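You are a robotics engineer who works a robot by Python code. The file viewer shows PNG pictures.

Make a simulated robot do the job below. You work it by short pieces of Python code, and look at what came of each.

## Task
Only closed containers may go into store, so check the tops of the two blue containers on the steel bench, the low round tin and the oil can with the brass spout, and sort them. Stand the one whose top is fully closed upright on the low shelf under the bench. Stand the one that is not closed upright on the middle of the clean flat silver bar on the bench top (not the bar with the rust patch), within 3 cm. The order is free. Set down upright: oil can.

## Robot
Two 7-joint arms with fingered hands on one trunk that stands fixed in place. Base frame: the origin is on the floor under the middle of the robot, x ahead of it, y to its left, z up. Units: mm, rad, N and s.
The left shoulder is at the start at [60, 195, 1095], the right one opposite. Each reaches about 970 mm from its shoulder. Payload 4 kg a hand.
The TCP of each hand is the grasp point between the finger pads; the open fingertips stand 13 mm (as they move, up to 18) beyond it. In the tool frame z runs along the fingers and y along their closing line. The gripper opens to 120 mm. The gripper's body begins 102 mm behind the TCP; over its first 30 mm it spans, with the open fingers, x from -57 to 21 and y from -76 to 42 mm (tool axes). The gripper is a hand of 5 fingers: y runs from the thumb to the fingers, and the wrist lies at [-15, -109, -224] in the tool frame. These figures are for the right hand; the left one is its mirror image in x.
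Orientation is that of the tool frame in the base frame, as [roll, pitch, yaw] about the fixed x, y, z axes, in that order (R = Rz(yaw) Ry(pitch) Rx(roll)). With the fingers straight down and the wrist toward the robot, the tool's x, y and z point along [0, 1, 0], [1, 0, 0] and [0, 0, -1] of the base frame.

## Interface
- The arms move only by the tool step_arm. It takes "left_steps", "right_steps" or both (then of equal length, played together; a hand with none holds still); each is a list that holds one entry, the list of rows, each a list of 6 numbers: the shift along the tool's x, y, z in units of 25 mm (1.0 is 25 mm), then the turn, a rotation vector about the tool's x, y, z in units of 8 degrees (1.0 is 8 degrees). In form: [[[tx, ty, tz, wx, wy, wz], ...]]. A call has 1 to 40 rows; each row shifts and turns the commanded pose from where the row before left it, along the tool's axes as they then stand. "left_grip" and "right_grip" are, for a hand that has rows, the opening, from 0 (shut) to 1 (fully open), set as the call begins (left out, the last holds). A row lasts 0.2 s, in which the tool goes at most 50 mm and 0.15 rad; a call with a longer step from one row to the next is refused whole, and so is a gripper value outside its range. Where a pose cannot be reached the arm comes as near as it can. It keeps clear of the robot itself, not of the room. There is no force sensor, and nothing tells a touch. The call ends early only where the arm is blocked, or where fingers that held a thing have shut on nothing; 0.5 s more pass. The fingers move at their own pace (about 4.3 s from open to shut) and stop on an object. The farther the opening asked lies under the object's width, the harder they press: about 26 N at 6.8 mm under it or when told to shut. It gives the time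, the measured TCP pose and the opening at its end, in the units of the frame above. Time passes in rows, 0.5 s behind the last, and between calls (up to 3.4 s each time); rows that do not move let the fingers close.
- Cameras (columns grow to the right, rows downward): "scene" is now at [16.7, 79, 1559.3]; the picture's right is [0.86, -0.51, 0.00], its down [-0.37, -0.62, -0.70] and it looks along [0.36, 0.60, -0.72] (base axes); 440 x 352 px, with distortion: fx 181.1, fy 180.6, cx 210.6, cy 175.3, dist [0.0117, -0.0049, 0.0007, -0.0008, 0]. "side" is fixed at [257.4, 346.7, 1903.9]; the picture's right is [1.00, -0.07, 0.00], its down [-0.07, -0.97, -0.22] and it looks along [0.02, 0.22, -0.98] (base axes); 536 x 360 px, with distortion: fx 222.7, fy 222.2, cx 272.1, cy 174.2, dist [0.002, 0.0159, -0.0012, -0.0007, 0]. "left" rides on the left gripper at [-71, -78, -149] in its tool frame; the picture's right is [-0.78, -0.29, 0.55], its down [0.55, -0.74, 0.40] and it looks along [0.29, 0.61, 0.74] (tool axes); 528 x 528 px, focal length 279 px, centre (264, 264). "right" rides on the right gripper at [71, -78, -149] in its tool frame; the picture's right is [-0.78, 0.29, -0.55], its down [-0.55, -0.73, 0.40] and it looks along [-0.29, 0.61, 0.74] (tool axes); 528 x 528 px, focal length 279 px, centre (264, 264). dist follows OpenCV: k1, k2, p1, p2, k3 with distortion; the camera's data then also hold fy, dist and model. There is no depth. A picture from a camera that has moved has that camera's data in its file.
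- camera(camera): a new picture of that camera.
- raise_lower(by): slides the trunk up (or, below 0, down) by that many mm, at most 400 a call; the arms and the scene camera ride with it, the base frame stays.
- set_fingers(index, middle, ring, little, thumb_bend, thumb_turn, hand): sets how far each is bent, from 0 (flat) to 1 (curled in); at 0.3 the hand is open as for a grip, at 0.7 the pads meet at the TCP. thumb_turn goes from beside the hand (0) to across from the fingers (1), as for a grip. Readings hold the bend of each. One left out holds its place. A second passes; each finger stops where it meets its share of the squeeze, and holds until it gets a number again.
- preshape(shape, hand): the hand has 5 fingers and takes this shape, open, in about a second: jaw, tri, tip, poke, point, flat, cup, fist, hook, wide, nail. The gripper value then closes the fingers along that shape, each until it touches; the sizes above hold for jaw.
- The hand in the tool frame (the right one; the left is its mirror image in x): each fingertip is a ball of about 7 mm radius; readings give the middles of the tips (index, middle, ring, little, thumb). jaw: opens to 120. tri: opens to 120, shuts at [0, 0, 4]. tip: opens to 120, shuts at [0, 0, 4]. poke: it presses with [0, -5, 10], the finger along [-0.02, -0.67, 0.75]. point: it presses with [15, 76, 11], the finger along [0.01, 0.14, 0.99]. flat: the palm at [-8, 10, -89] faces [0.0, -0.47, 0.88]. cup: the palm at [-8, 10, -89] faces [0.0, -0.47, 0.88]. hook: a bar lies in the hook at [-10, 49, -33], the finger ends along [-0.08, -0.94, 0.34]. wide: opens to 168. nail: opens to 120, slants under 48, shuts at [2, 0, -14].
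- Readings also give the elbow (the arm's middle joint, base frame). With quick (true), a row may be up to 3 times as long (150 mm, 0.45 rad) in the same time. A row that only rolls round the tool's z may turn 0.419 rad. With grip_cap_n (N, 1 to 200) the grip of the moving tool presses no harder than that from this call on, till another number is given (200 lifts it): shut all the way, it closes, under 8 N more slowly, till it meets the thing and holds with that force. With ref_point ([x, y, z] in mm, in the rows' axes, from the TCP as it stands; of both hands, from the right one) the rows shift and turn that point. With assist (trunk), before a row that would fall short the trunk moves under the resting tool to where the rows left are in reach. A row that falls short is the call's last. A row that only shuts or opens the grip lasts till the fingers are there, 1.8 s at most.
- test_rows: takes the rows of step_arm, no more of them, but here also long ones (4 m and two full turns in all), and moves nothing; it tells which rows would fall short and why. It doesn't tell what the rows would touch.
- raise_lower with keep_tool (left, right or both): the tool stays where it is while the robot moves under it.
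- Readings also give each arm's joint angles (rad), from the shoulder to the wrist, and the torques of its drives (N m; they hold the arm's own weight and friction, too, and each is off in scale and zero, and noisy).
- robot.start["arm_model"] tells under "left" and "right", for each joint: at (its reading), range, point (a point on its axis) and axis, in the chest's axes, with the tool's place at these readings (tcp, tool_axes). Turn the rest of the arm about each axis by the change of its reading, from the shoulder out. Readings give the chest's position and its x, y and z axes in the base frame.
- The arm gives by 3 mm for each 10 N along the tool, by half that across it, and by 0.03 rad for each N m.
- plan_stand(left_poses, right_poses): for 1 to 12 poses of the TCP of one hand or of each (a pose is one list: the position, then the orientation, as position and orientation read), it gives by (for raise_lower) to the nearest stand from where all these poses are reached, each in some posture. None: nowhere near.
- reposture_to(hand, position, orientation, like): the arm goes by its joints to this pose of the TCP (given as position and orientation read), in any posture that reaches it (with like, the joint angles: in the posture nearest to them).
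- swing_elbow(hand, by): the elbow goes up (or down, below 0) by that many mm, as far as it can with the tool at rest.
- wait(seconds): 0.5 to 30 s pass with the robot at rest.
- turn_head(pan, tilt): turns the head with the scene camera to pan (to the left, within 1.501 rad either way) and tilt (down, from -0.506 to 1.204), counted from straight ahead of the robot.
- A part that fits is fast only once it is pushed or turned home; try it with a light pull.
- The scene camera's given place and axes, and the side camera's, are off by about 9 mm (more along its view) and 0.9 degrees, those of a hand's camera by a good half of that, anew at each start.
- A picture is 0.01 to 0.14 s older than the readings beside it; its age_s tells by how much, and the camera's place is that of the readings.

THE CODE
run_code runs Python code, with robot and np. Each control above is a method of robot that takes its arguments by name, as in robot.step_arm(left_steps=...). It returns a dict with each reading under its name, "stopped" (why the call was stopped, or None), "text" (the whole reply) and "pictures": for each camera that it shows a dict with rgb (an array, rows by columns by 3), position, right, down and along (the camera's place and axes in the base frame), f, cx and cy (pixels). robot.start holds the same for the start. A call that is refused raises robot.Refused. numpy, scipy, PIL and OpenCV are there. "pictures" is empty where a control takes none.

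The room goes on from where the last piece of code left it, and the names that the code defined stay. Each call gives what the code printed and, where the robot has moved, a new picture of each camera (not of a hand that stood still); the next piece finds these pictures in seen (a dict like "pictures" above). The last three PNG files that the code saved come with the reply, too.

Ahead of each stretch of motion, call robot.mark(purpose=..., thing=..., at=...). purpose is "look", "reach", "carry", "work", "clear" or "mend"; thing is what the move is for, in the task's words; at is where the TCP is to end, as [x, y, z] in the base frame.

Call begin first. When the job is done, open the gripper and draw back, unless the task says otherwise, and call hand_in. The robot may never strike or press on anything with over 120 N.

Request:
begin()

```text
The code runs in /workdir/runs/start0.
time: 0.0
left_position: [193.8, 596.3, 1106.0]
left_orientation: [3.14, 0.003, 1.571]
left_opening: 119.7
left_shape: jaw
left_bend: [0.3, 0.3, 0.3, 0.3, 0.3, 0.97]
left_fingertips: [[-5.6, 66.7, 5.2], [10.4, 66.5, 5.5], [28.4, 68.0, -0.5], [43.3, 68.3, -18.0], [0.4, -66.6, 2.3]]
left_joint angles: [0.819, -0.29, -0.368, 1.808, 0.429, 1.094, -1.419]
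left_joint torques: [-1.79, -8.52, 2.53, -9.5, 0.09, -0.08, 0.12]
left_elbow: [0.2, 278.5, 1436.1]
right_position: [483.4, 75.2, 1182.1]
right_orientation: [-3.139, -0.001, 1.571]
right_opening: 119.7
right_shape: jaw
right_bend: [0.3, 0.3, 0.3, 0.3, 0.3, 0.97]
right_fingertips: [[6.2, 66.3, 5.3], [-11.0, 67.1, 4.9], [-28.1, 67.6, -0.5], [-43.0, 69.0, -18.4], [-0.3, -66.6, 2.1]]
right_joint angles: [-0.88, 0.274, -0.18, 1.637, 2.424, -1.023, -2.227]
right_joint torques: [-4.5, -10.95, 2.75, -9.86, 0.22, 0.54, 0.04]
right_elbow: [151.2, -214.1, 1438.7]
trunk travel left (down, up): [-517.0, 73.0]
chest position: [0.9, 1.7, 1094.7]
chest axes: [[1.0, -0.0002, -0.0006], [0.0002, 1.0, -0.0012], [0.0006, 0.0012, 1.0]]
head pan, tilt: [1.037, 0.796]
at 0 s; pictures: scene, right, left, side
```

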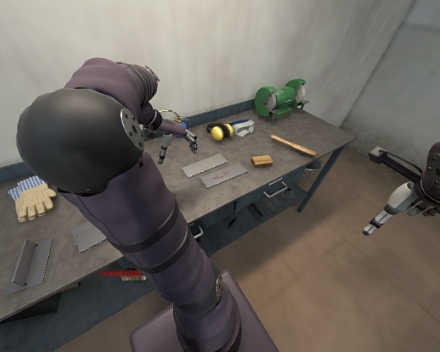

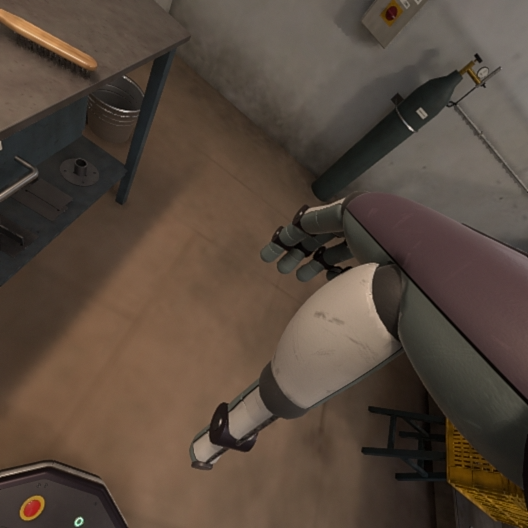

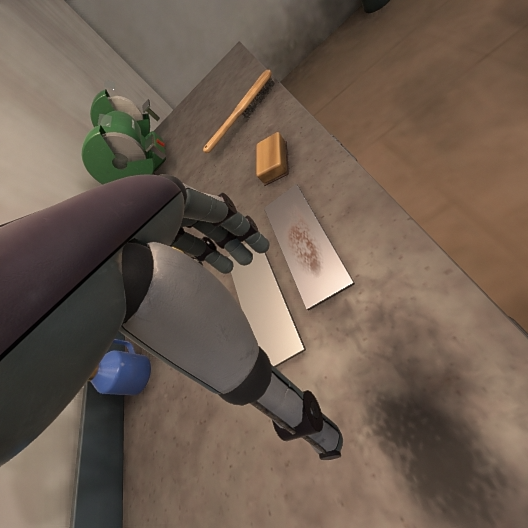

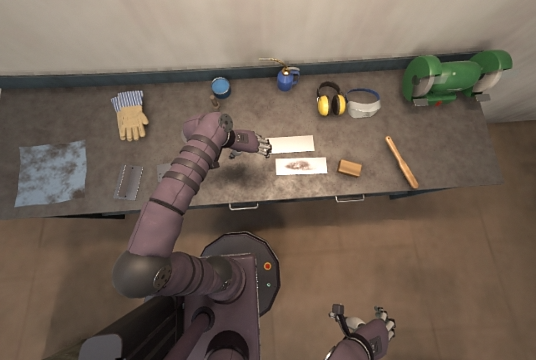

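```python
from PIL import Image
import cv2, json
S=robot.start
print(S.keys())
print(S['arm_model'])
for k,p in S['pictures'].items():
    print(k,{a:b for a,b in p.items() if a!='rgb'})
def crop(p,box,s,name):
    im=Image.fromarray(np.array(p['rgb']).astype(np.uint8)).crop(box)
    im=im.resize((im.width*s,im.height*s),Image.BICUBIC); im.save(name)
crop(S['pictures']['side'],(180,40,340,190),7,'a.png')
crop(S['pictures']['scene'],(0,0,440,352),3,'b.png')
crop(S['pictures']['side'],(0,0,536,360),3,'c.png')
```

```text
dict_keys(['stopped', 'text', 'time', 'left_position', 'left_orientation', 'left_opening', 'left_shape', 'left_bend', 'left_fingertips', 'left_joint angles', 'left_joint torques', 'left_elbow', 'right_position', 'right_orientation', 'right_opening', 'right_shape', 'right_bend', 'right_fingertips', 'right_joint angles', 'right_joint torques', 'right_elbow', 'trunk travel left (down, up)', 'chest position', 'chest axes', 'head pan, tilt', 'pictures', 'arm_model'])
{'left': {'at': [0.81908, -0.28938, -0.36896, 1.80729, 0.42865, 1.09519, -1.41878], 'range': [[-2.25147, 2.25147], [-1.46608, 2.05949], [-2.56563, 2.56563], [0.03491, 2.56563], [-2.86234, 2.86234], [-2.00713, 2.00713], [-3.00197, 3.00197]], 'point': [[59.4, 136.5, -155.6], [59.4, 193.3, 0.5], [38.7, 207.3, 103.3], [3.6, 275.0, 340.8], [42.8, 387.6, 343.8], [83.8, 608.9, 237.1], [126.0, 609.0, 181.2]], 'axis': [[-0.0006, 0.3418, 0.9398], [-0.7304, 0.6418, -0.2339], [0.1955, -0.1317, -0.9718], [-0.9173, 0.3261, -0.2287], [-0.3832, -0.8792, 0.2832], [-0.7891, 0.1522, -0.5952], [-0.6023, -0.0012, 0.7983]], 'slides': [False, False, False, False, False, False, False], 'tcp': [192.6, 594.3, 13.4], 'tool_axes': [[-0.0001, 1.0, 0.0014], [1.0, 0.0001, 0.0006], [0.0006, 0.0014, -1.0]]}, 'right': {'at': [-0.87965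, 0.27367, -0.18012, 1.63642, 2.42426, -1.02294, -2.22634], 'range': [[-2.25147, 2.25147], [-1.46608, 2.05949], [-2.56563, 2.56563], [0.03491, 2.56563], [-2.86234, 2.86234], [-2.00713, 2.00713], [-3.00197, 3.00197]], 'point': [[59.4, -138.8, -156.0], [59.4, -195.9, 0.1], [77.5, -210.3, 103.2], [147.8, -218.5, 342.4], [238.6, -145.3, 367.6], [372.8, 57.1, 312.4], [415.0, 57.2, 256.5]], 'axis': [[0.0006, 0.344, -0.939], [-0.7706, 0.5986, 0.2188], [0.1717, -0.1357, 0.9758], [-0.6483, 0.7303, 0.2156], [0.729, 0.677, -0.1012], [0.633, -0.6105, 0.476], [0.6021, 0.0017, -0.7985]], 'slides': [False, False, False, False, False, False, False], 'tcp': [481.5, 72.6, 88.7], 'tool_axes': [[-0.0002, 1.0, 0.002], [1.0, 0.0002, 0.0003], [0.0003, 0.002, -1.0]]}}
scene {'position': array([  16.7,   79. , 1559.3]), 'right': array([ 8.602e-01, -5.099e-01,  1.000e-04]), 'down': array([-0.3651, -0.6159, -0.6981]), 'along': array([ 0.3561,  0.6005, -0.716 ]), 'f': 181.1, 'cx': 210.6, 'cy': 175.3, 'fy': 180.6, 'dist': array([ 0.0117, -0.0049,  0.0007, -0.0008,  0.    ]), 'model': 'radial', 'age_s': 0.11}
right {'position': array([ 405.2,  146.8, 1331.3]), 'right': array([ 0.2914, -0.7844,  0.5475]), 'down': array([-0.7351, -0.5498, -0.3966]), 'along': array([ 0.6121, -0.2869, -0.7369]), 'f': 279.3, 'cx': 264.0, 'cy': 264.0, 'age_s': 0.122}
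left {'position': array([ 114.8,  526.5, 1256.3]), 'right': array([-0.2911, -0.7853, -0.5464]), 'down': array([-0.7346,  0.5494, -0.3981]), 'along': array([ 0.6128,  0.2854, -0.7369]), 'f': 279.3, 'cx': 264.0, 'cy': 264.0, 'age_s': 0.106}
side {'position': array([ 257.4,  346.7, 1903.9]), 'right': array([ 0.9974, -0.0724,  0.    ]), 'down': array([-0.0706, -0.9736, -0.2171]), 'along': array([ 0.0157,  0.2165, -0.9761]), 'f': 222.7, 'cx': 272.1, 'cy': 174.2, 'fy': 222.2, 'dist': array([ 0.002 ,  0.0159, -0.0012, -0.0007,  0.    ]), 'model': 'radial', 'age_s': 0.122}
at 0 s; pictures: a.png, b.png, c.png
```

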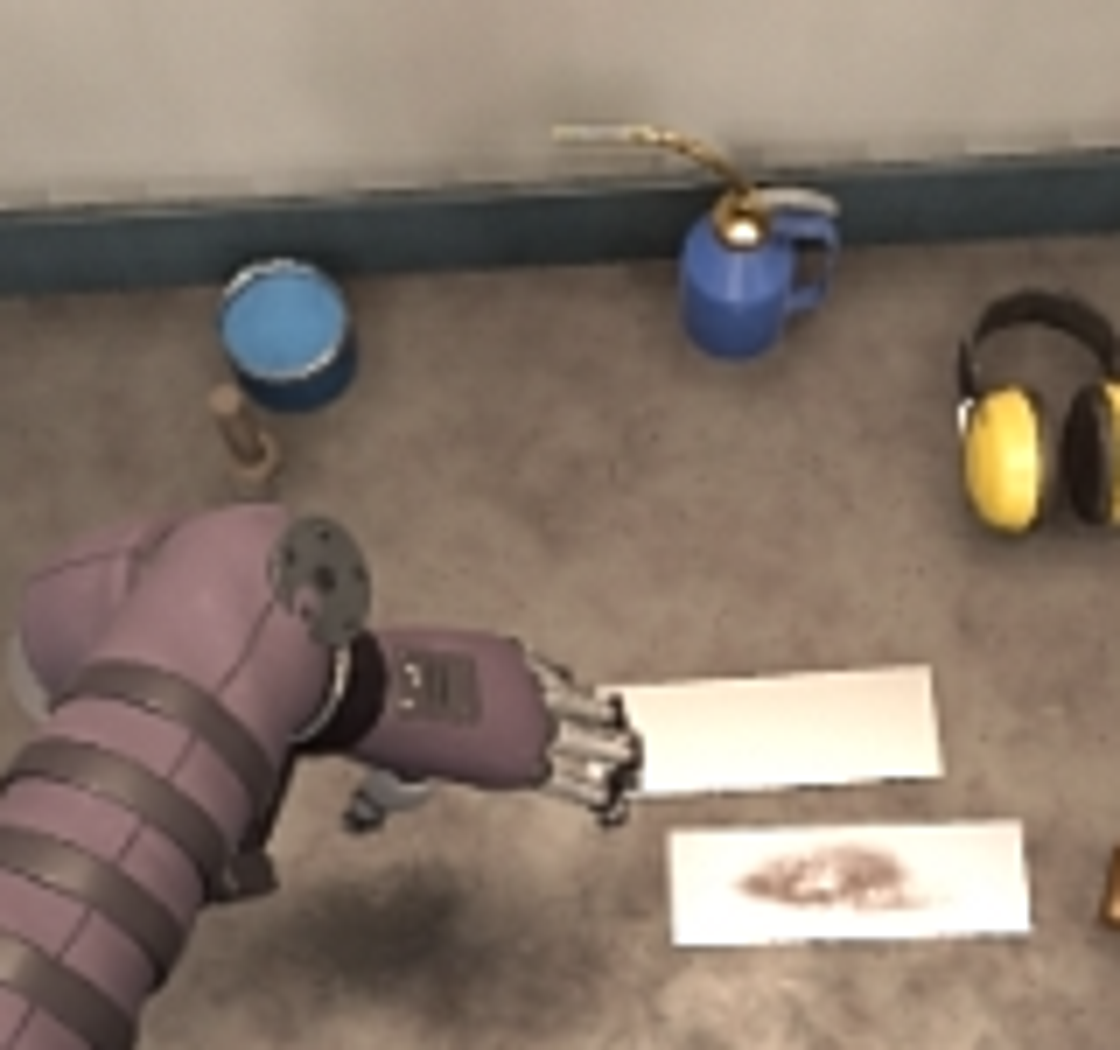

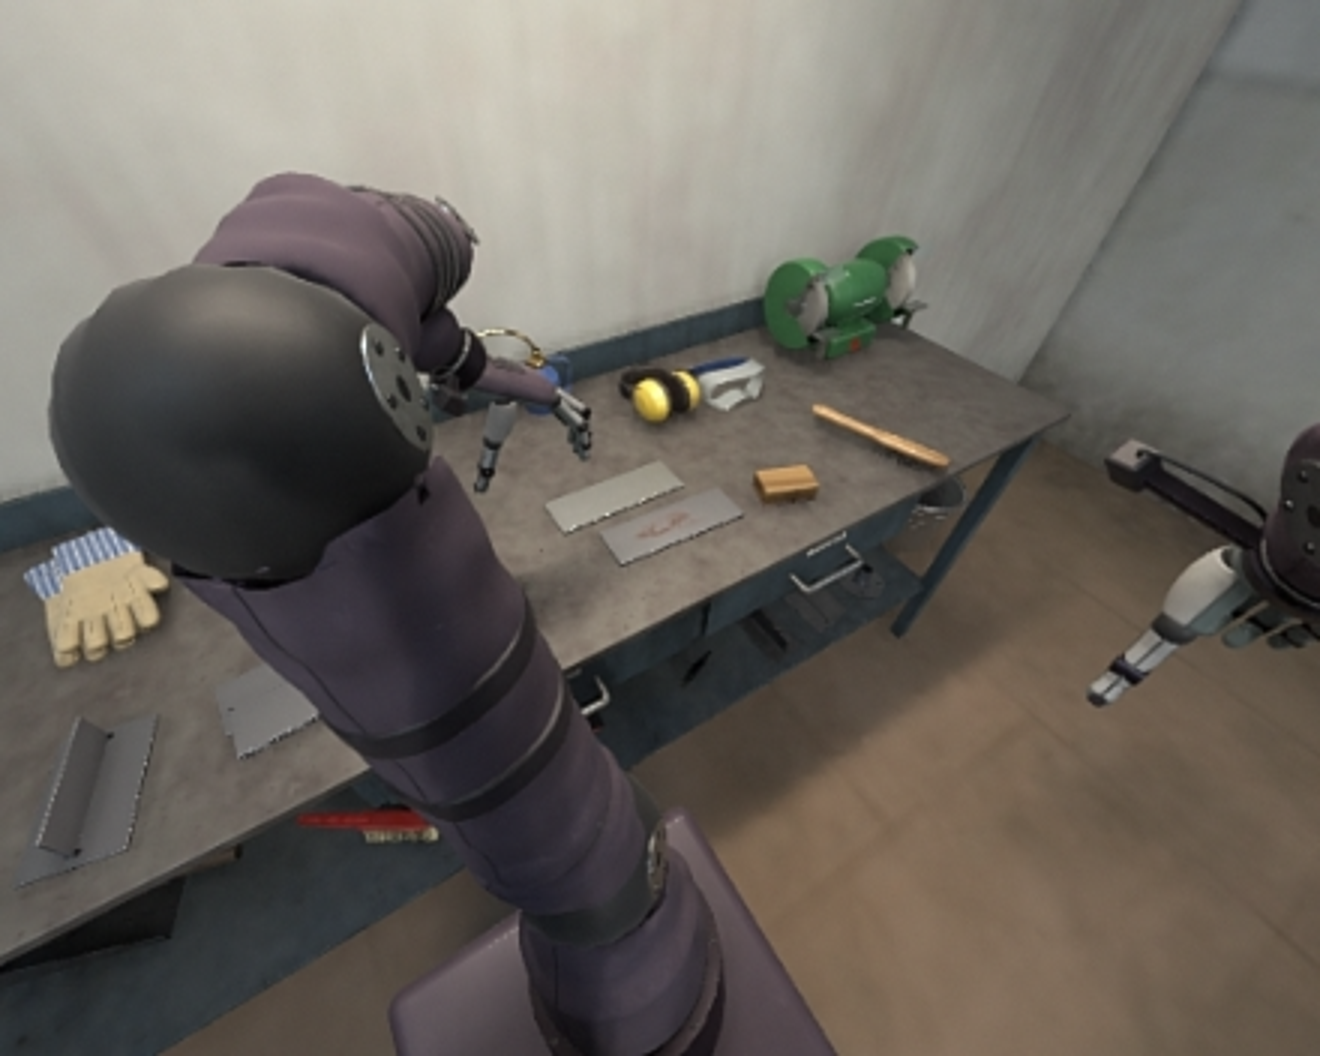

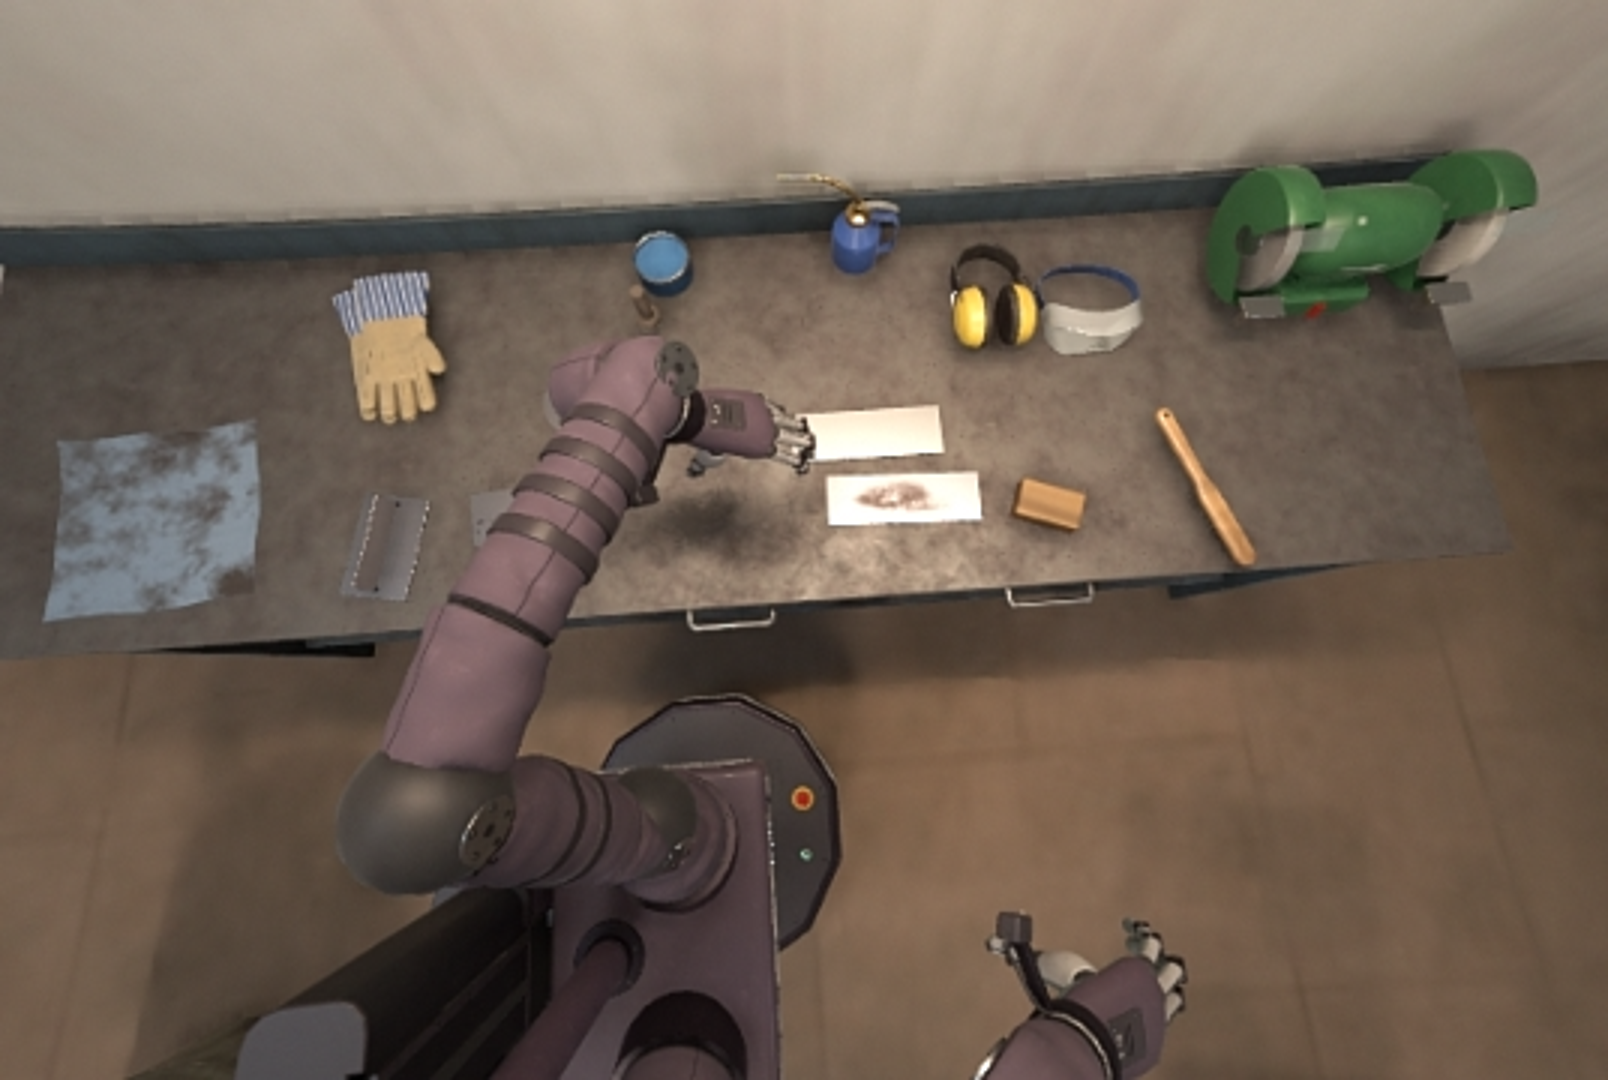

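```python
from scipy.spatial.transform import Rotation as Ro
def ray(p,u,v):
    fx=p['f']; fy=p.get('fy',fx)
    K=np.array([[fx,0,p['cx']],[0,fy,p['cy']],[0,0,1.]])
    d=np.array(p.get('dist',np.zeros(5)),float)
    x,y=cv2.undistortPoints(np.array([[[u,v]]],float),K,d)[0,0]
    r=x*np.array(p['right'])+y*np.array(p['down'])+np.array(p['along'])
    return np.array(p['position'],float),r/np.linalg.norm(r)
def proj(p,X):
    X=np.atleast_2d(np.array(X,float))
    fx=p['f']; fy=p.get('fy',fx)
    K=np.array([[fx,0,p['cx']],[0,fy,p['cy']],[0,0,1.]])
    d=np.array(p.get('dist',np.zeros(5)),float)
    R=np.array([p['right'],p['down'],p['along']])
    Xc=(X-np.array(p['position']))@R.T
    return cv2.projectPoints(Xc,np.zeros(3),np.zeros(3),K,d)[0][:,0]
def onz(p,u,v,z):
    o,r=ray(p,u,v); return o+r*(z-o[2])/r[2]
def tri(*obs):
    A=np.zeros((3,3));b=np.zeros(3);rs=[]
    for p,u,v in obs:
        o,r=ray(p,u,v);M=np.eye(3)-np.outer(r,r);A+=M;b+=M@o;rs.append((o,M))
    X=np.linalg.solve(A,b)
    return X.round(1),[round(float(np.linalg.norm(M@(X-o))),1) for o,M in rs]
def avgcam(name,n=8):
    ps=[robot.camera(camera=name)['pictures'][name] for i in range(n)]
    p=dict(ps[0]); p['rgb']=np.mean([np.array(q['rgb'],float) for q in ps],0); return p
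P0={k:avgcam(k) for k in ['scene','side','left','right']}
def crop(p,box,s,name,grid=True,gain=1.0):
    a=np.clip(np.array(p['rgb'],float)*gain,0,255).astype(np.uint8)
    im=Image.fromarray(a).crop(box)
    im=np.array(im.resize((im.width*s,im.height*s),Image.BICUBIC))
    if grid:
        st=10 if s>=5 else 20 if s>=3 else 40
        for u in range((box[0]//st+1)*st,box[2],st):
            x=int((u-box[0]+.5)*s); cv2.line(im,(x,0),(x,8),(255,255,0),1); cv2.putText(im,str(u),(x-12,20),0,0.4,(255,255,0),1)
            for v in range((box[1]//st+1)*st,box[3],st):
                y=int((v-box[1]+.5)*s); cv2.circle(im,(x,y),1,(255,255,0),-1)
        for v in range((box[1]//st+1)*st,box[3],st):
            y=int((v-box[1]+.5)*s); cv2.line(im,(0,y),(8,y),(255,255,0),1); cv2.putText(im,str(v),(10,y+4),0,0.4,(255,255,0),1)
    Image.fromarray(im).save(name)
crop(P0['side'],(195,45,310,125),10,'a.png')
crop(P0['left'],(60,160,380,420),4,'b.png')
crop(P0['scene'],(140,90,370,260),5,'c.png')
```

```text
at 0 s; pictures: a.png, b.png, c.png
```

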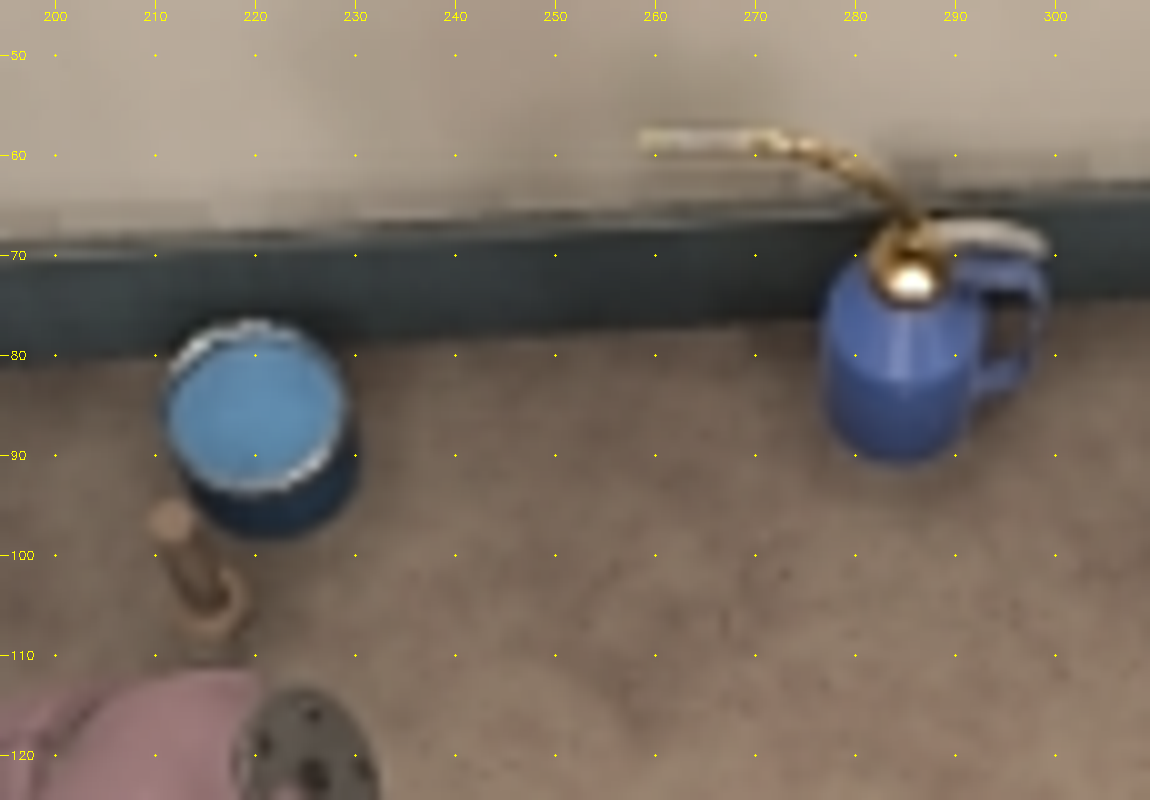

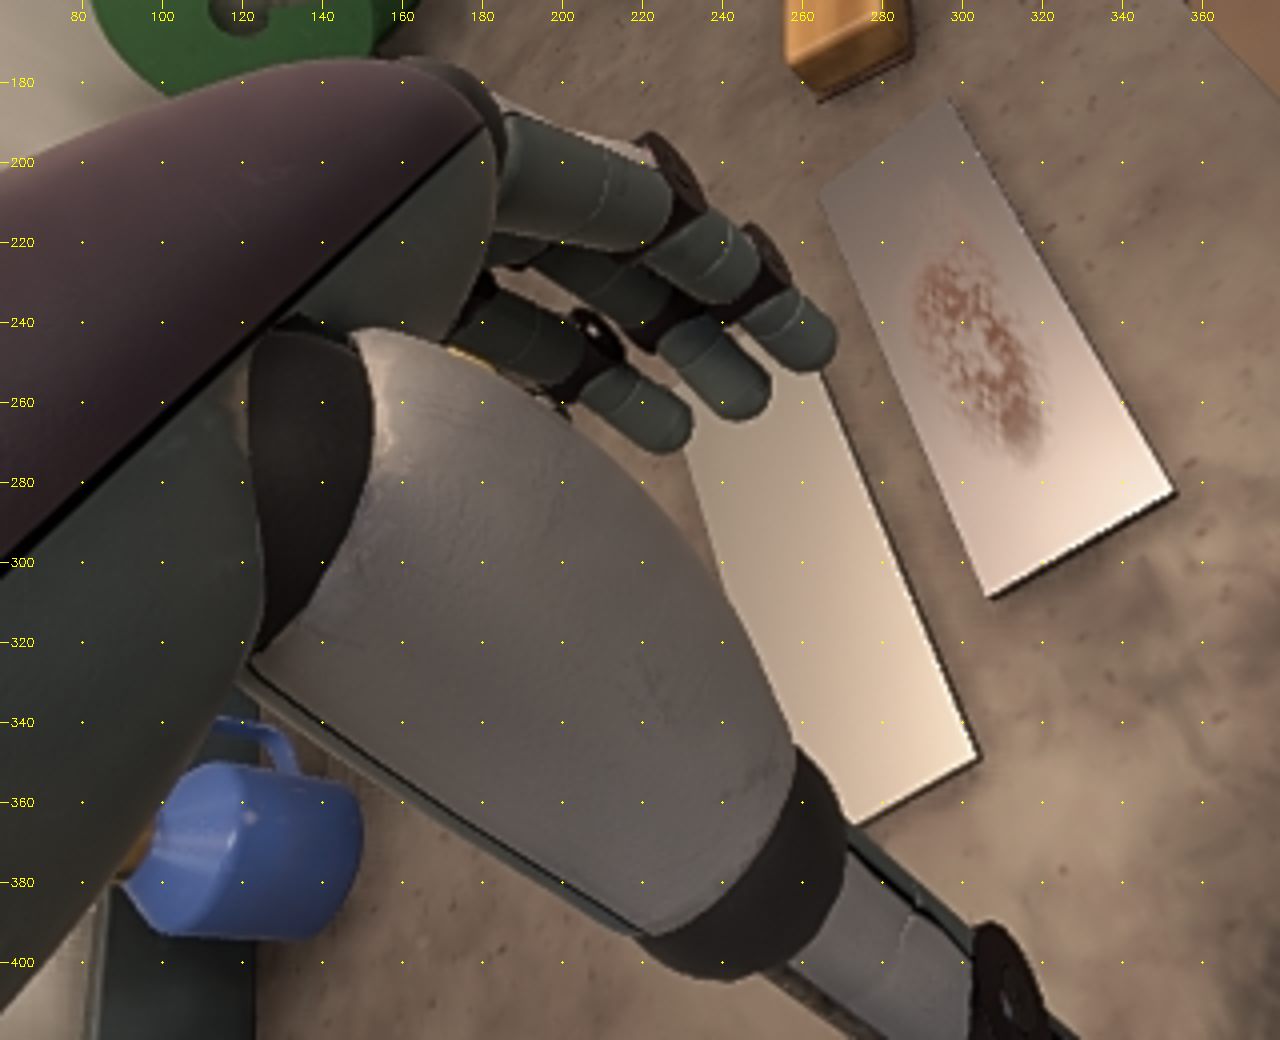

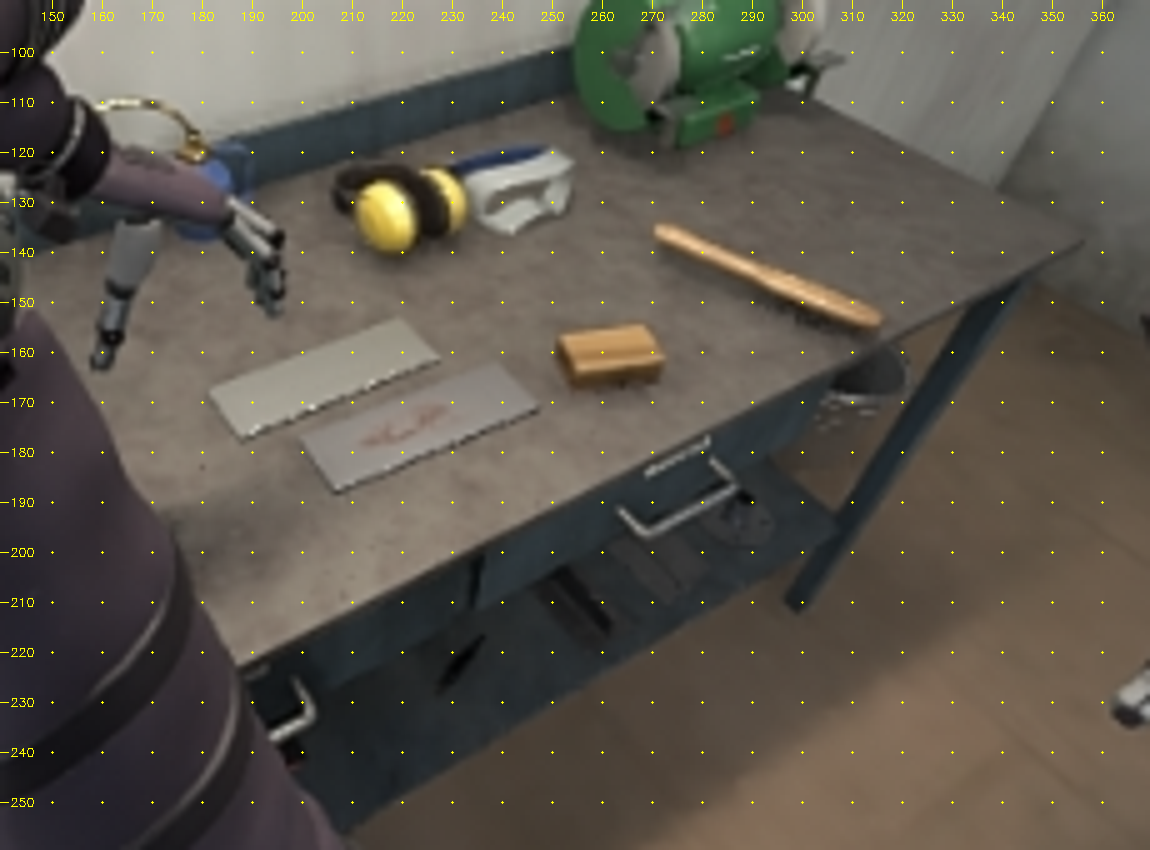

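```python
crop(P0['side'],(220,120,380,220),8,'a.png')
crop(P0['right'],(0,0,220,300),4,'b.png',gain=2)
crop(P0['scene'],(0,170,330,352),4,'c.png',gain=2)
```

```text
at 0 s; pictures: a.png, b.png, c.png
```

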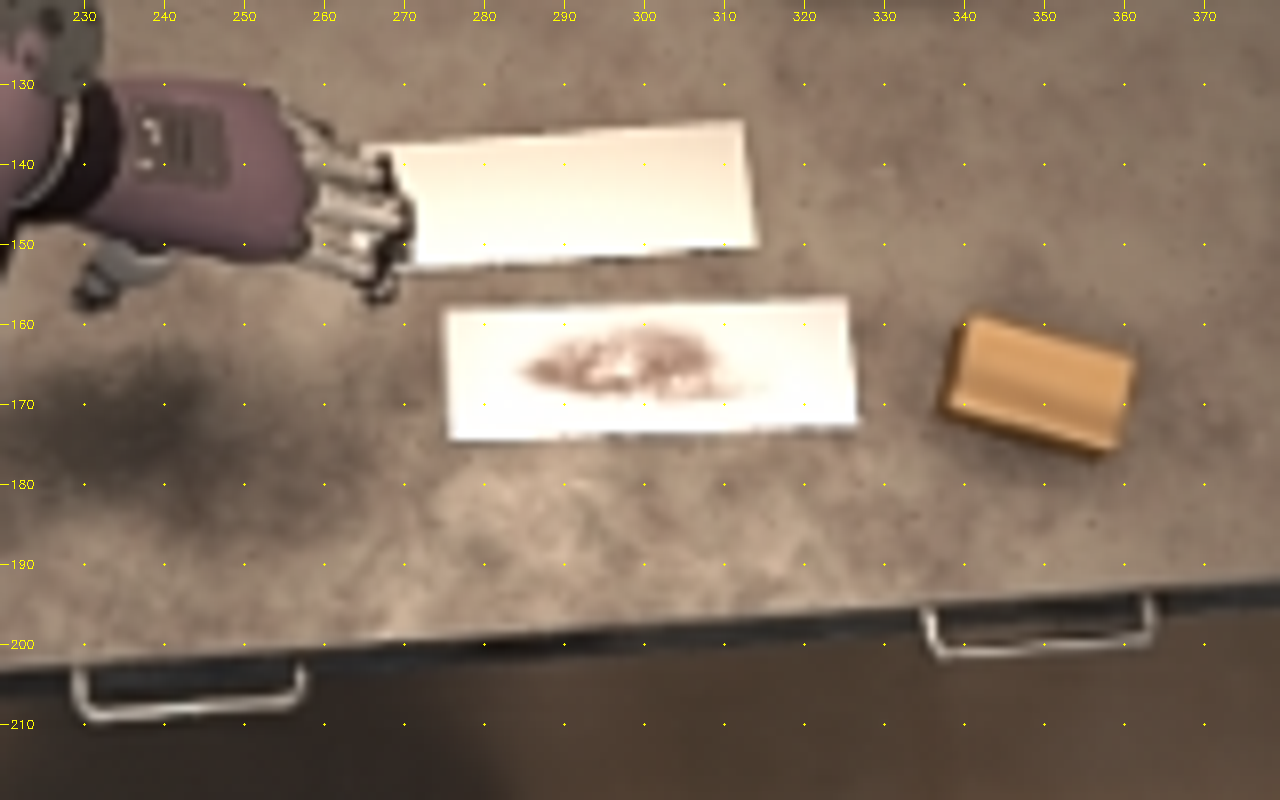

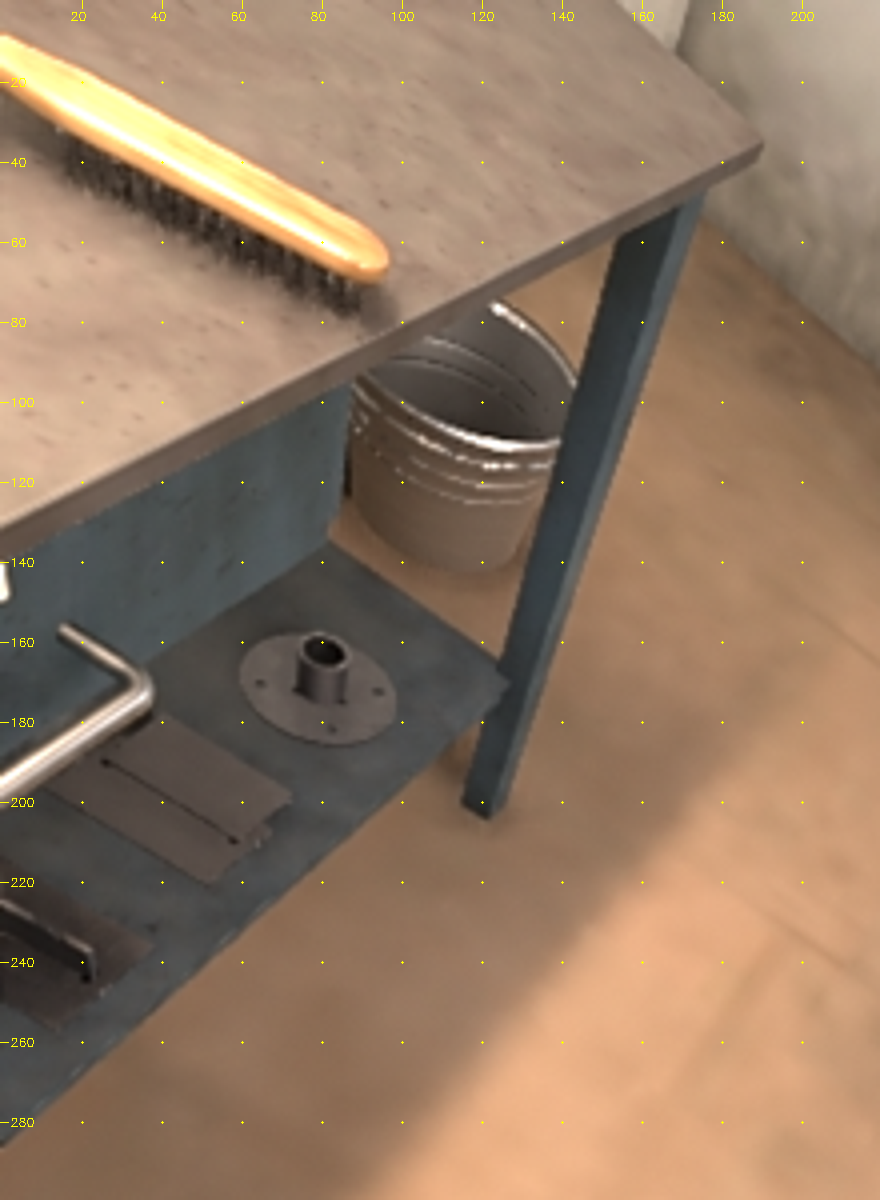

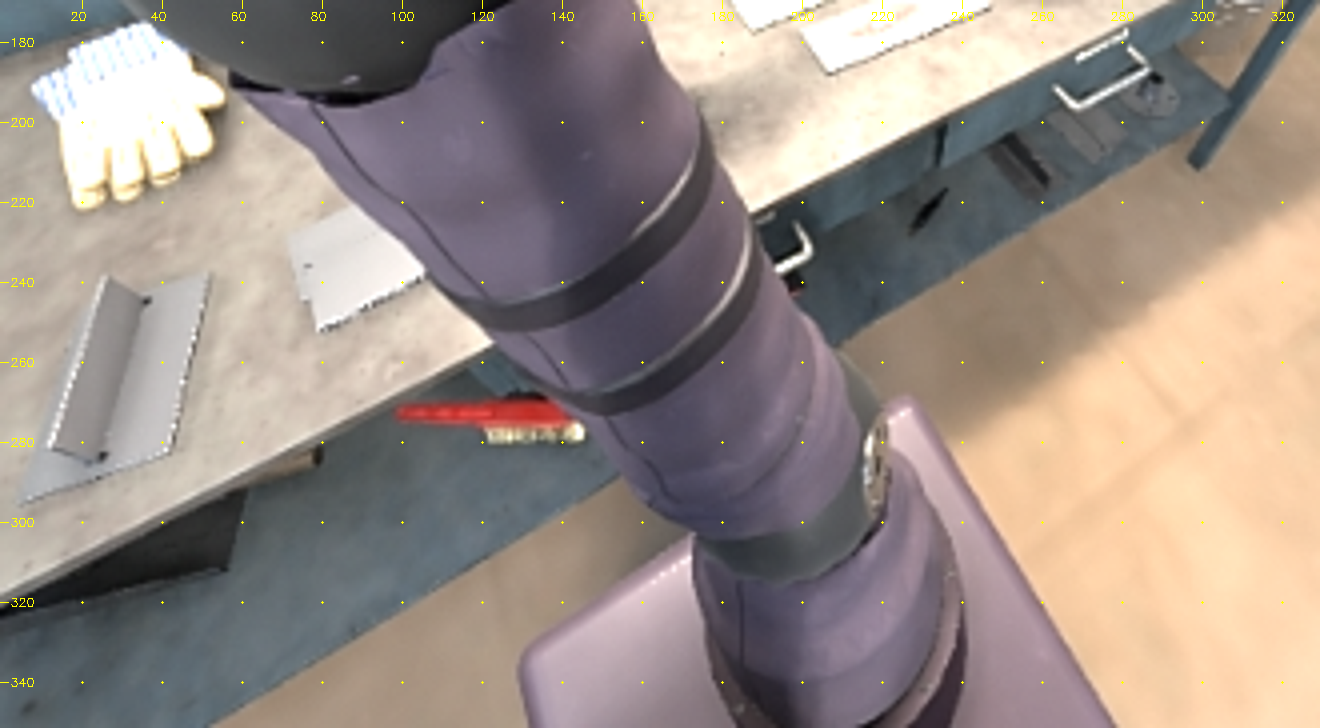

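```python
sc,sd,L,Rr=P0['scene'],P0['side'],P0['left'],P0['right']
print('rust near-left',tri((sc,206.7,187.6),(sd,275.7,174.6),(L,352.8,282.3)))
print('rust far-left',tri((sc,199.5,177.3),(sd,275,158.2),(L,306.7,308.3)))
print('rust near-right',tri((sc,247.5,171),(sd,326.8,172.6),(L,296.3,184.2)))
print('rust far-right',tri((sc,239.5,162),(sd,325.3,156.7),(L,263.6,208.5)))
print('clean near-left',tri((sc,188,177),(L,303.7,348.5)))
print('clean near-right',tri((sc,227.5,161),(sd,314.3,150.2)))
print('clean far-right',tri((sc,220,153.2),(sd,312.3,134.6)))
print('bench corner',tri((sc,356.3,137.6),(Rr,190,35.2),(sd,503,182),(L,240,41)))
print('leg foot',tri((sc,299,212),(Rr,122.5,204.3)))
print('shelf corner',tri((sc,306.5,194.5),(Rr,126.5,170)))
print('flange',tri((sc,288,189),(Rr,80.3,162.3)))
print('handle corner',tri((sc,286.5,187),(Rr,35,172),(sd,363.5,199.5)))
```

```text
rust near-left (array([285.3, 558.1, 916.3]), [5.1, 6.0, 5.7])
rust far-left (array([288.4, 633.2, 915.6]), [5.6, 8.0, 9.1])
rust near-right (array([520.8, 552.5, 907.4]), [3.0, 5.6, 7.4])
rust far-right (array([525.3, 628.7, 906.8]), [3.5, 4.8, 8.1])
clean near-left (array([227.8, 638.8, 946. ]), [2.7, 2.7])
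clean near-right (array([477.3, 670.2, 908.1]), [2.7, 2.7])
clean far-right (array([477.2, 747.6, 909.1]), [1.6, 1.6])
bench corner (array([1317.1,  448.7,  891.3]), [6.3, 7.7, 9.1, 6.4])
leg foot (array([1309.1,  488.2,  -20.7]), [9.6, 9.6])
shelf corner (array([1287.3,  506.7,  257.6]), [9.8, 9.8])
flange (array([1157.2,  623. ,  294.7]), [8.4, 8.4])
handle corner (array([727.9, 432.3, 777.1]), [3.3, 3.1, 0.9])
at 0 s; pictures: none, as the robot has not moved
```

```python
def Rof(o): return Ro.from_euler('xyz',o).as_matrix()
def tips(st,h):
    return np.array(st[h+'_position'])+np.array(st[h+'_fingertips'])@Rof(st[h+'_orientation']).T
def mark(p,pts,box,s,name,gain=1.0,lines=None,rad=None):
    crop(p,box,s,name,gain=gain)
    im=np.array(Image.open(name))
    if len(pts):
      for X,(u,v) in zip(np.atleast_2d(pts),proj(p,pts)):
        c=(int((u-box[0]+.5)*s),int((v-box[1]+.5)*s))
        cv2.circle(im,c,2,(255,0,0),-1)
        if rad: cv2.circle(im,c,int(s*rad*p['f']/np.dot(X-p['position'],p['along'])),(255,0,0),1)
    for l in (lines or []):
        q=proj(p,l); q=((q-np.array(box[:2])+.5)*s).astype(np.int32)
        cv2.polylines(im,[q],False,(0,255,0),1)
    Image.fromarray(im).save(name); return im
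tl,tr=tips(S,'left'),tips(S,'right')
a=mark(sd,tl,(220,125,280,165),10,'a.png',rad=7);b=mark(sd,tr,(325,298,405,338),10,'a.png',rad=7)
c=mark(sc,tl,(145,130,205,170),10,'a.png',rad=7);d=mark(sc,tr,(355,200,435,240),10,'a.png',rad=7)
Image.fromarray(np.vstack([np.hstack([a,b]),np.hstack([c,d])])).save('a.png')
a=mark(L,tl,(190,210,360,480),4,'b.png',rad=7);b=mark(Rr,tr,(170,210,340,480),4,'b.png',rad=7)
Image.fromarray(np.hstack([a,b])).save('b.png')
```

```text
at 0 s; pictures: a.png, b.png
```

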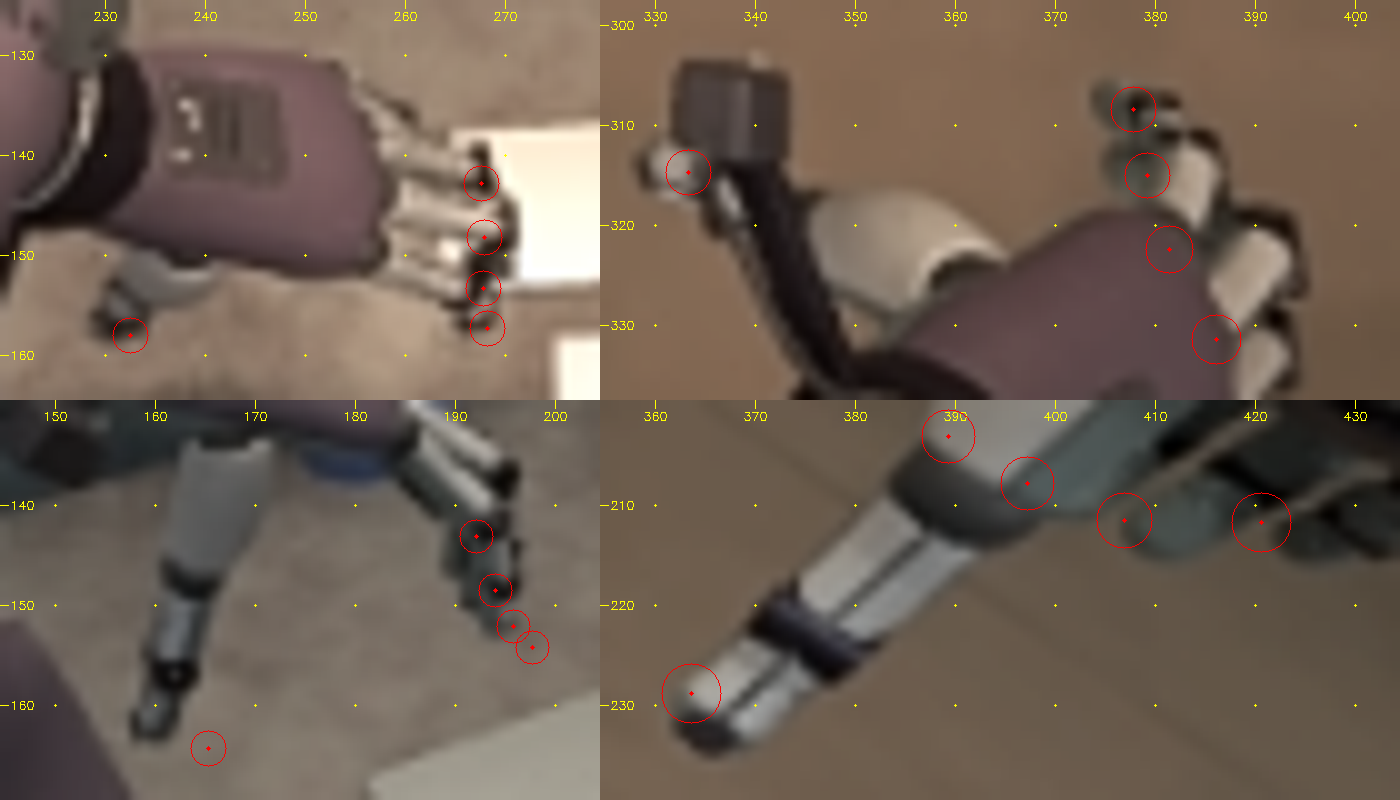

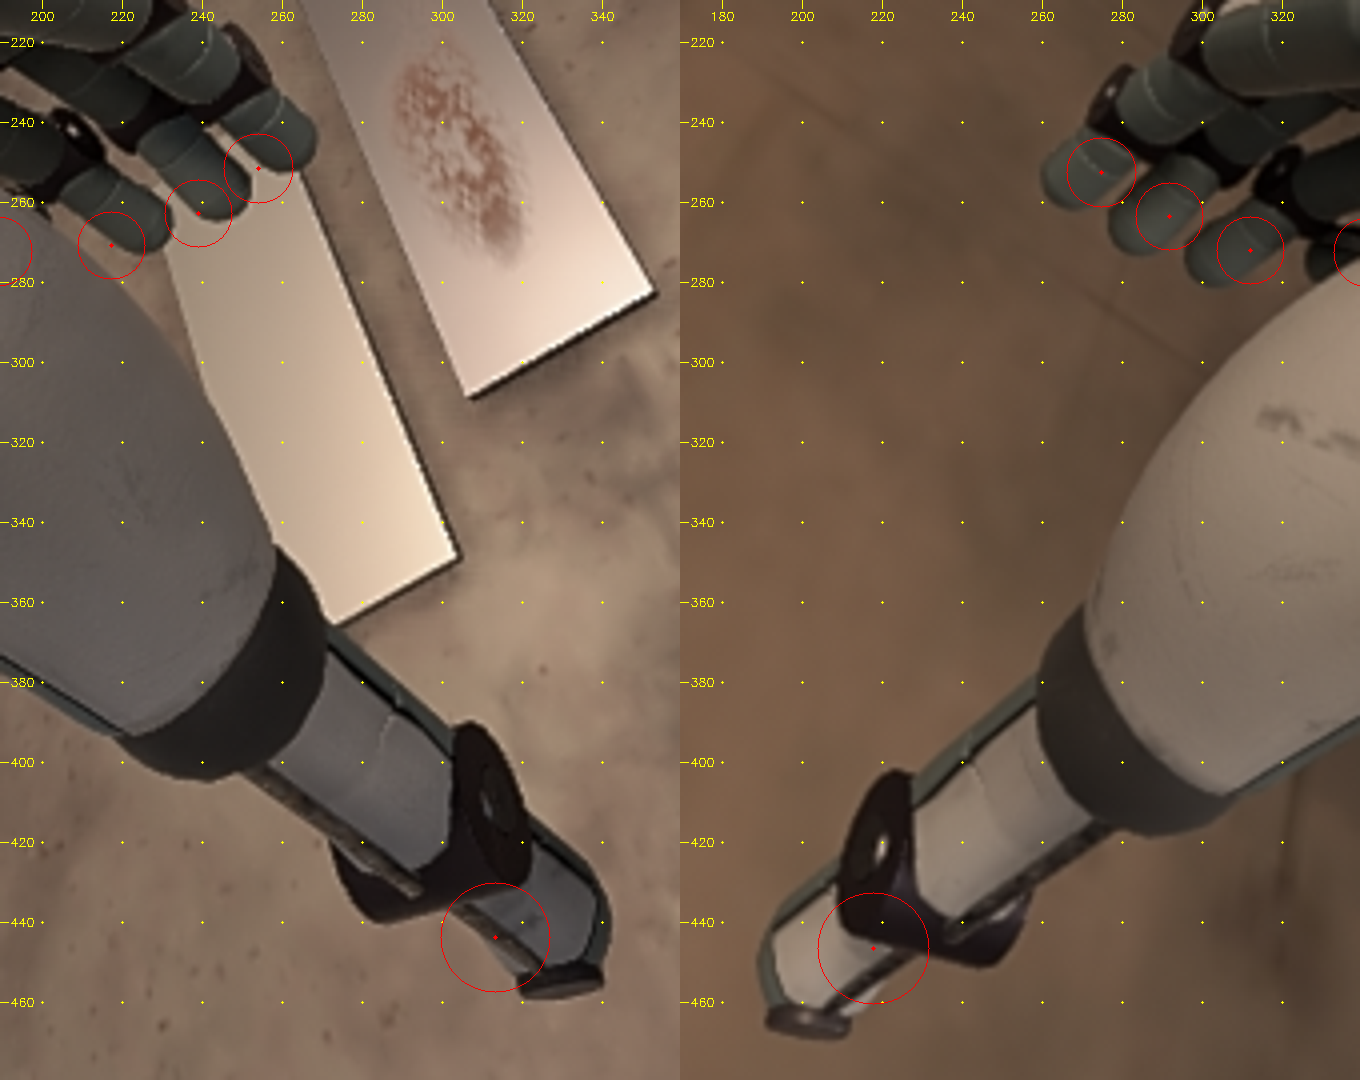

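```python
ZB=903
print('tin top',[onz(sd,*p,ZB+55).round() for p in [(220,85.2),(211,85.5),(229.2,85)]])
print('tin base front',onz(sd,222,98.3,ZB).round())
print('backsplash foot',[onz(sd,*p,ZB).round() for p in [(200,81),(240,78.5),(305,74.5)]])
print('can base front',onz(sd,284,91,ZB).round(), 'sides', onz(sd,276.7,78,ZB+70).round(), onz(sd,292.7,78,ZB+70).round())
print('stub base',onz(sd,215,104,ZB).round(),'top',[onz(sd,211.7,96.5,ZB+h).round() for h in (40,60,80)])
print('bench edge',[onz(sd,*p,ZB).round() for p in [(222,203.3),(300,198),(378,192.3)]])
print('can cap',tri((sd,285.3,70.5),(sc,178.5,119.5)))
print('shelf edge',[onz(sc,*p,275).round() for p in [(54,351),(153,289),(210,256),(250,230),(295,202)]])
for n,p in dict(redtip=(99,273),redbr=(145,278),pipe=(79,283),blk=(56,312),pen1=(227,227),pen2=(236,217),x=(199,242),t1=(247,207),t2=(258,219)).items(): print(n,onz(sc,*p,280).round())
AM=S['arm_model']
def fk(h,q,chest=None,full=False):
    m=AM[h]; R=np.eye(3); t=np.zeros(3); pts=[];axs=[]
    c=np.array(S['chest position']) if chest is None else np.array(chest,float)
    for i in range(7):
        a=np.array(m['axis'][i]);a=a/np.linalg.norm(a); p=np.array(m['point'][i])
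        pts.append(R@p+t+c);axs.append(R@a)
        Ri=cv2.Rodrigues(a*(q[i]-m['at'][i]))[0]
        t=R@(p-Ri@p)+t; R=R@Ri
    pos=R@np.array(m['tcp'])+t+c; Rt=R@np.array(m['tool_axes']).T
    return (pos,Rt,np.array(pts),np.array(axs)) if full else (pos,Rt)
print(fk('left',S['left_joint angles'],full=True))
r=robot.test_rows(left_steps=[[[8,-4,0,0,0,0]]]); print(r)
```

```text
tin top [array([  57., 1008.,  958.]), array([  14., 1010.,  958.]), array([ 100., 1006.,  958.])]
tin base front [ 53. 973. 903.]
backsplash foot [array([ -55., 1078.,  903.]), array([ 147., 1078.,  903.]), array([ 479., 1077.,  903.])]
can base front [364. 991. 903.] sides [ 328. 1017.  973.] [ 403. 1012.  973.]
stub base [ 18. 944. 903.] top [array([ 13., 961., 943.]), array([ 18., 948., 963.]), array([ 23., 935., 983.])]
bench edge [array([ 40., 452., 903.]), array([391., 450., 903.]), array([745., 450., 903.])]
can cap (array([ 361.3, 1021.5, 1021. ]), [5.7, 5.7])
shelf edge [array([-660.,  489.,  275.]), array([-144.,  498.,  275.]), array([255., 489., 275.]), array([616., 499., 275.]), array([1119.,  506.,  275.])]
redtip [-412.  761.  280.]
redbr [-167.  581.  280.]
pipe [-526.  763.  280.]
blk [-648.  667.  280.]
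pen1 [477. 608. 280.]
pen2 [589. 643. 280.]
x [236. 613. 280.]
t1 [726. 674. 280.]
t2 [729. 539. 280.]
(array([ 193.94424399,  595.90075857, 1108.20123059]), array([[ 2.91980911e-04,  9.99999150e-01,  1.40916848e-03],
       [ 9.99998236e-01, -2.94417930e-04,  2.32619094e-03],
       [ 2.32666419e-03,  1.40834598e-03, -9.99997462e-01]]), array([[  60.3       ,  138.2       ,  939.1       ],
       [  60.30000205,  194.99999251, 1095.20000273],
       [  39.55531022,  208.9519923 , 1197.99751954],
       [   4.38270808,  276.53013436, 1435.52148206],
       [  43.69720662,  389.08990423, 1438.53286217],
       [  84.96914229,  610.33635709, 1331.82665605],
       [ 127.21436351,  610.47152772, 1275.96089719]]), array([[-5.99984509e-04,  3.41791175e-01,  9.39775735e-01],
       [-7.30308613e-01,  6.41822636e-01, -2.33908174e-01],
       [ 1.95926322e-01, -1.31248852e-01, -9.71795562e-01],
       [-9.16853340e-01,  3.27024413e-01, -2.28986868e-01],
       [-3.84184851e-01, -8.78787245e-01,  2.83081223e-01],
       [-7.88543118e-01,  1.52836554e-01, -5.95685100e-01],
       [-6.02930790e-01, -1.70230151e-03,  7.97791680e-01]]))
{'stopped': None, 'text': 'every row is in reach\nleft fingertips at the last pose, as now bent (base frame): [[160.0, 790.0, 1103.0], [160.0, 807.0, 1103.0], [161.0, 824.0, 1108.0], [162.0, 839.0, 1126.0], [26.0, 796.0, 1106.0]]', 'every row is in reach': '', 'left fingertips at the last pose, as now bent (base frame)': [[160.0, 790.0, 1103.0], [160.0, 807.0, 1103.0], [161.0, 824.0, 1108.0], [162.0, 839.0, 1126.0], [26.0, 796.0, 1106.0]], 'pictures': {}}
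at 0 s; pictures: scene, side
```

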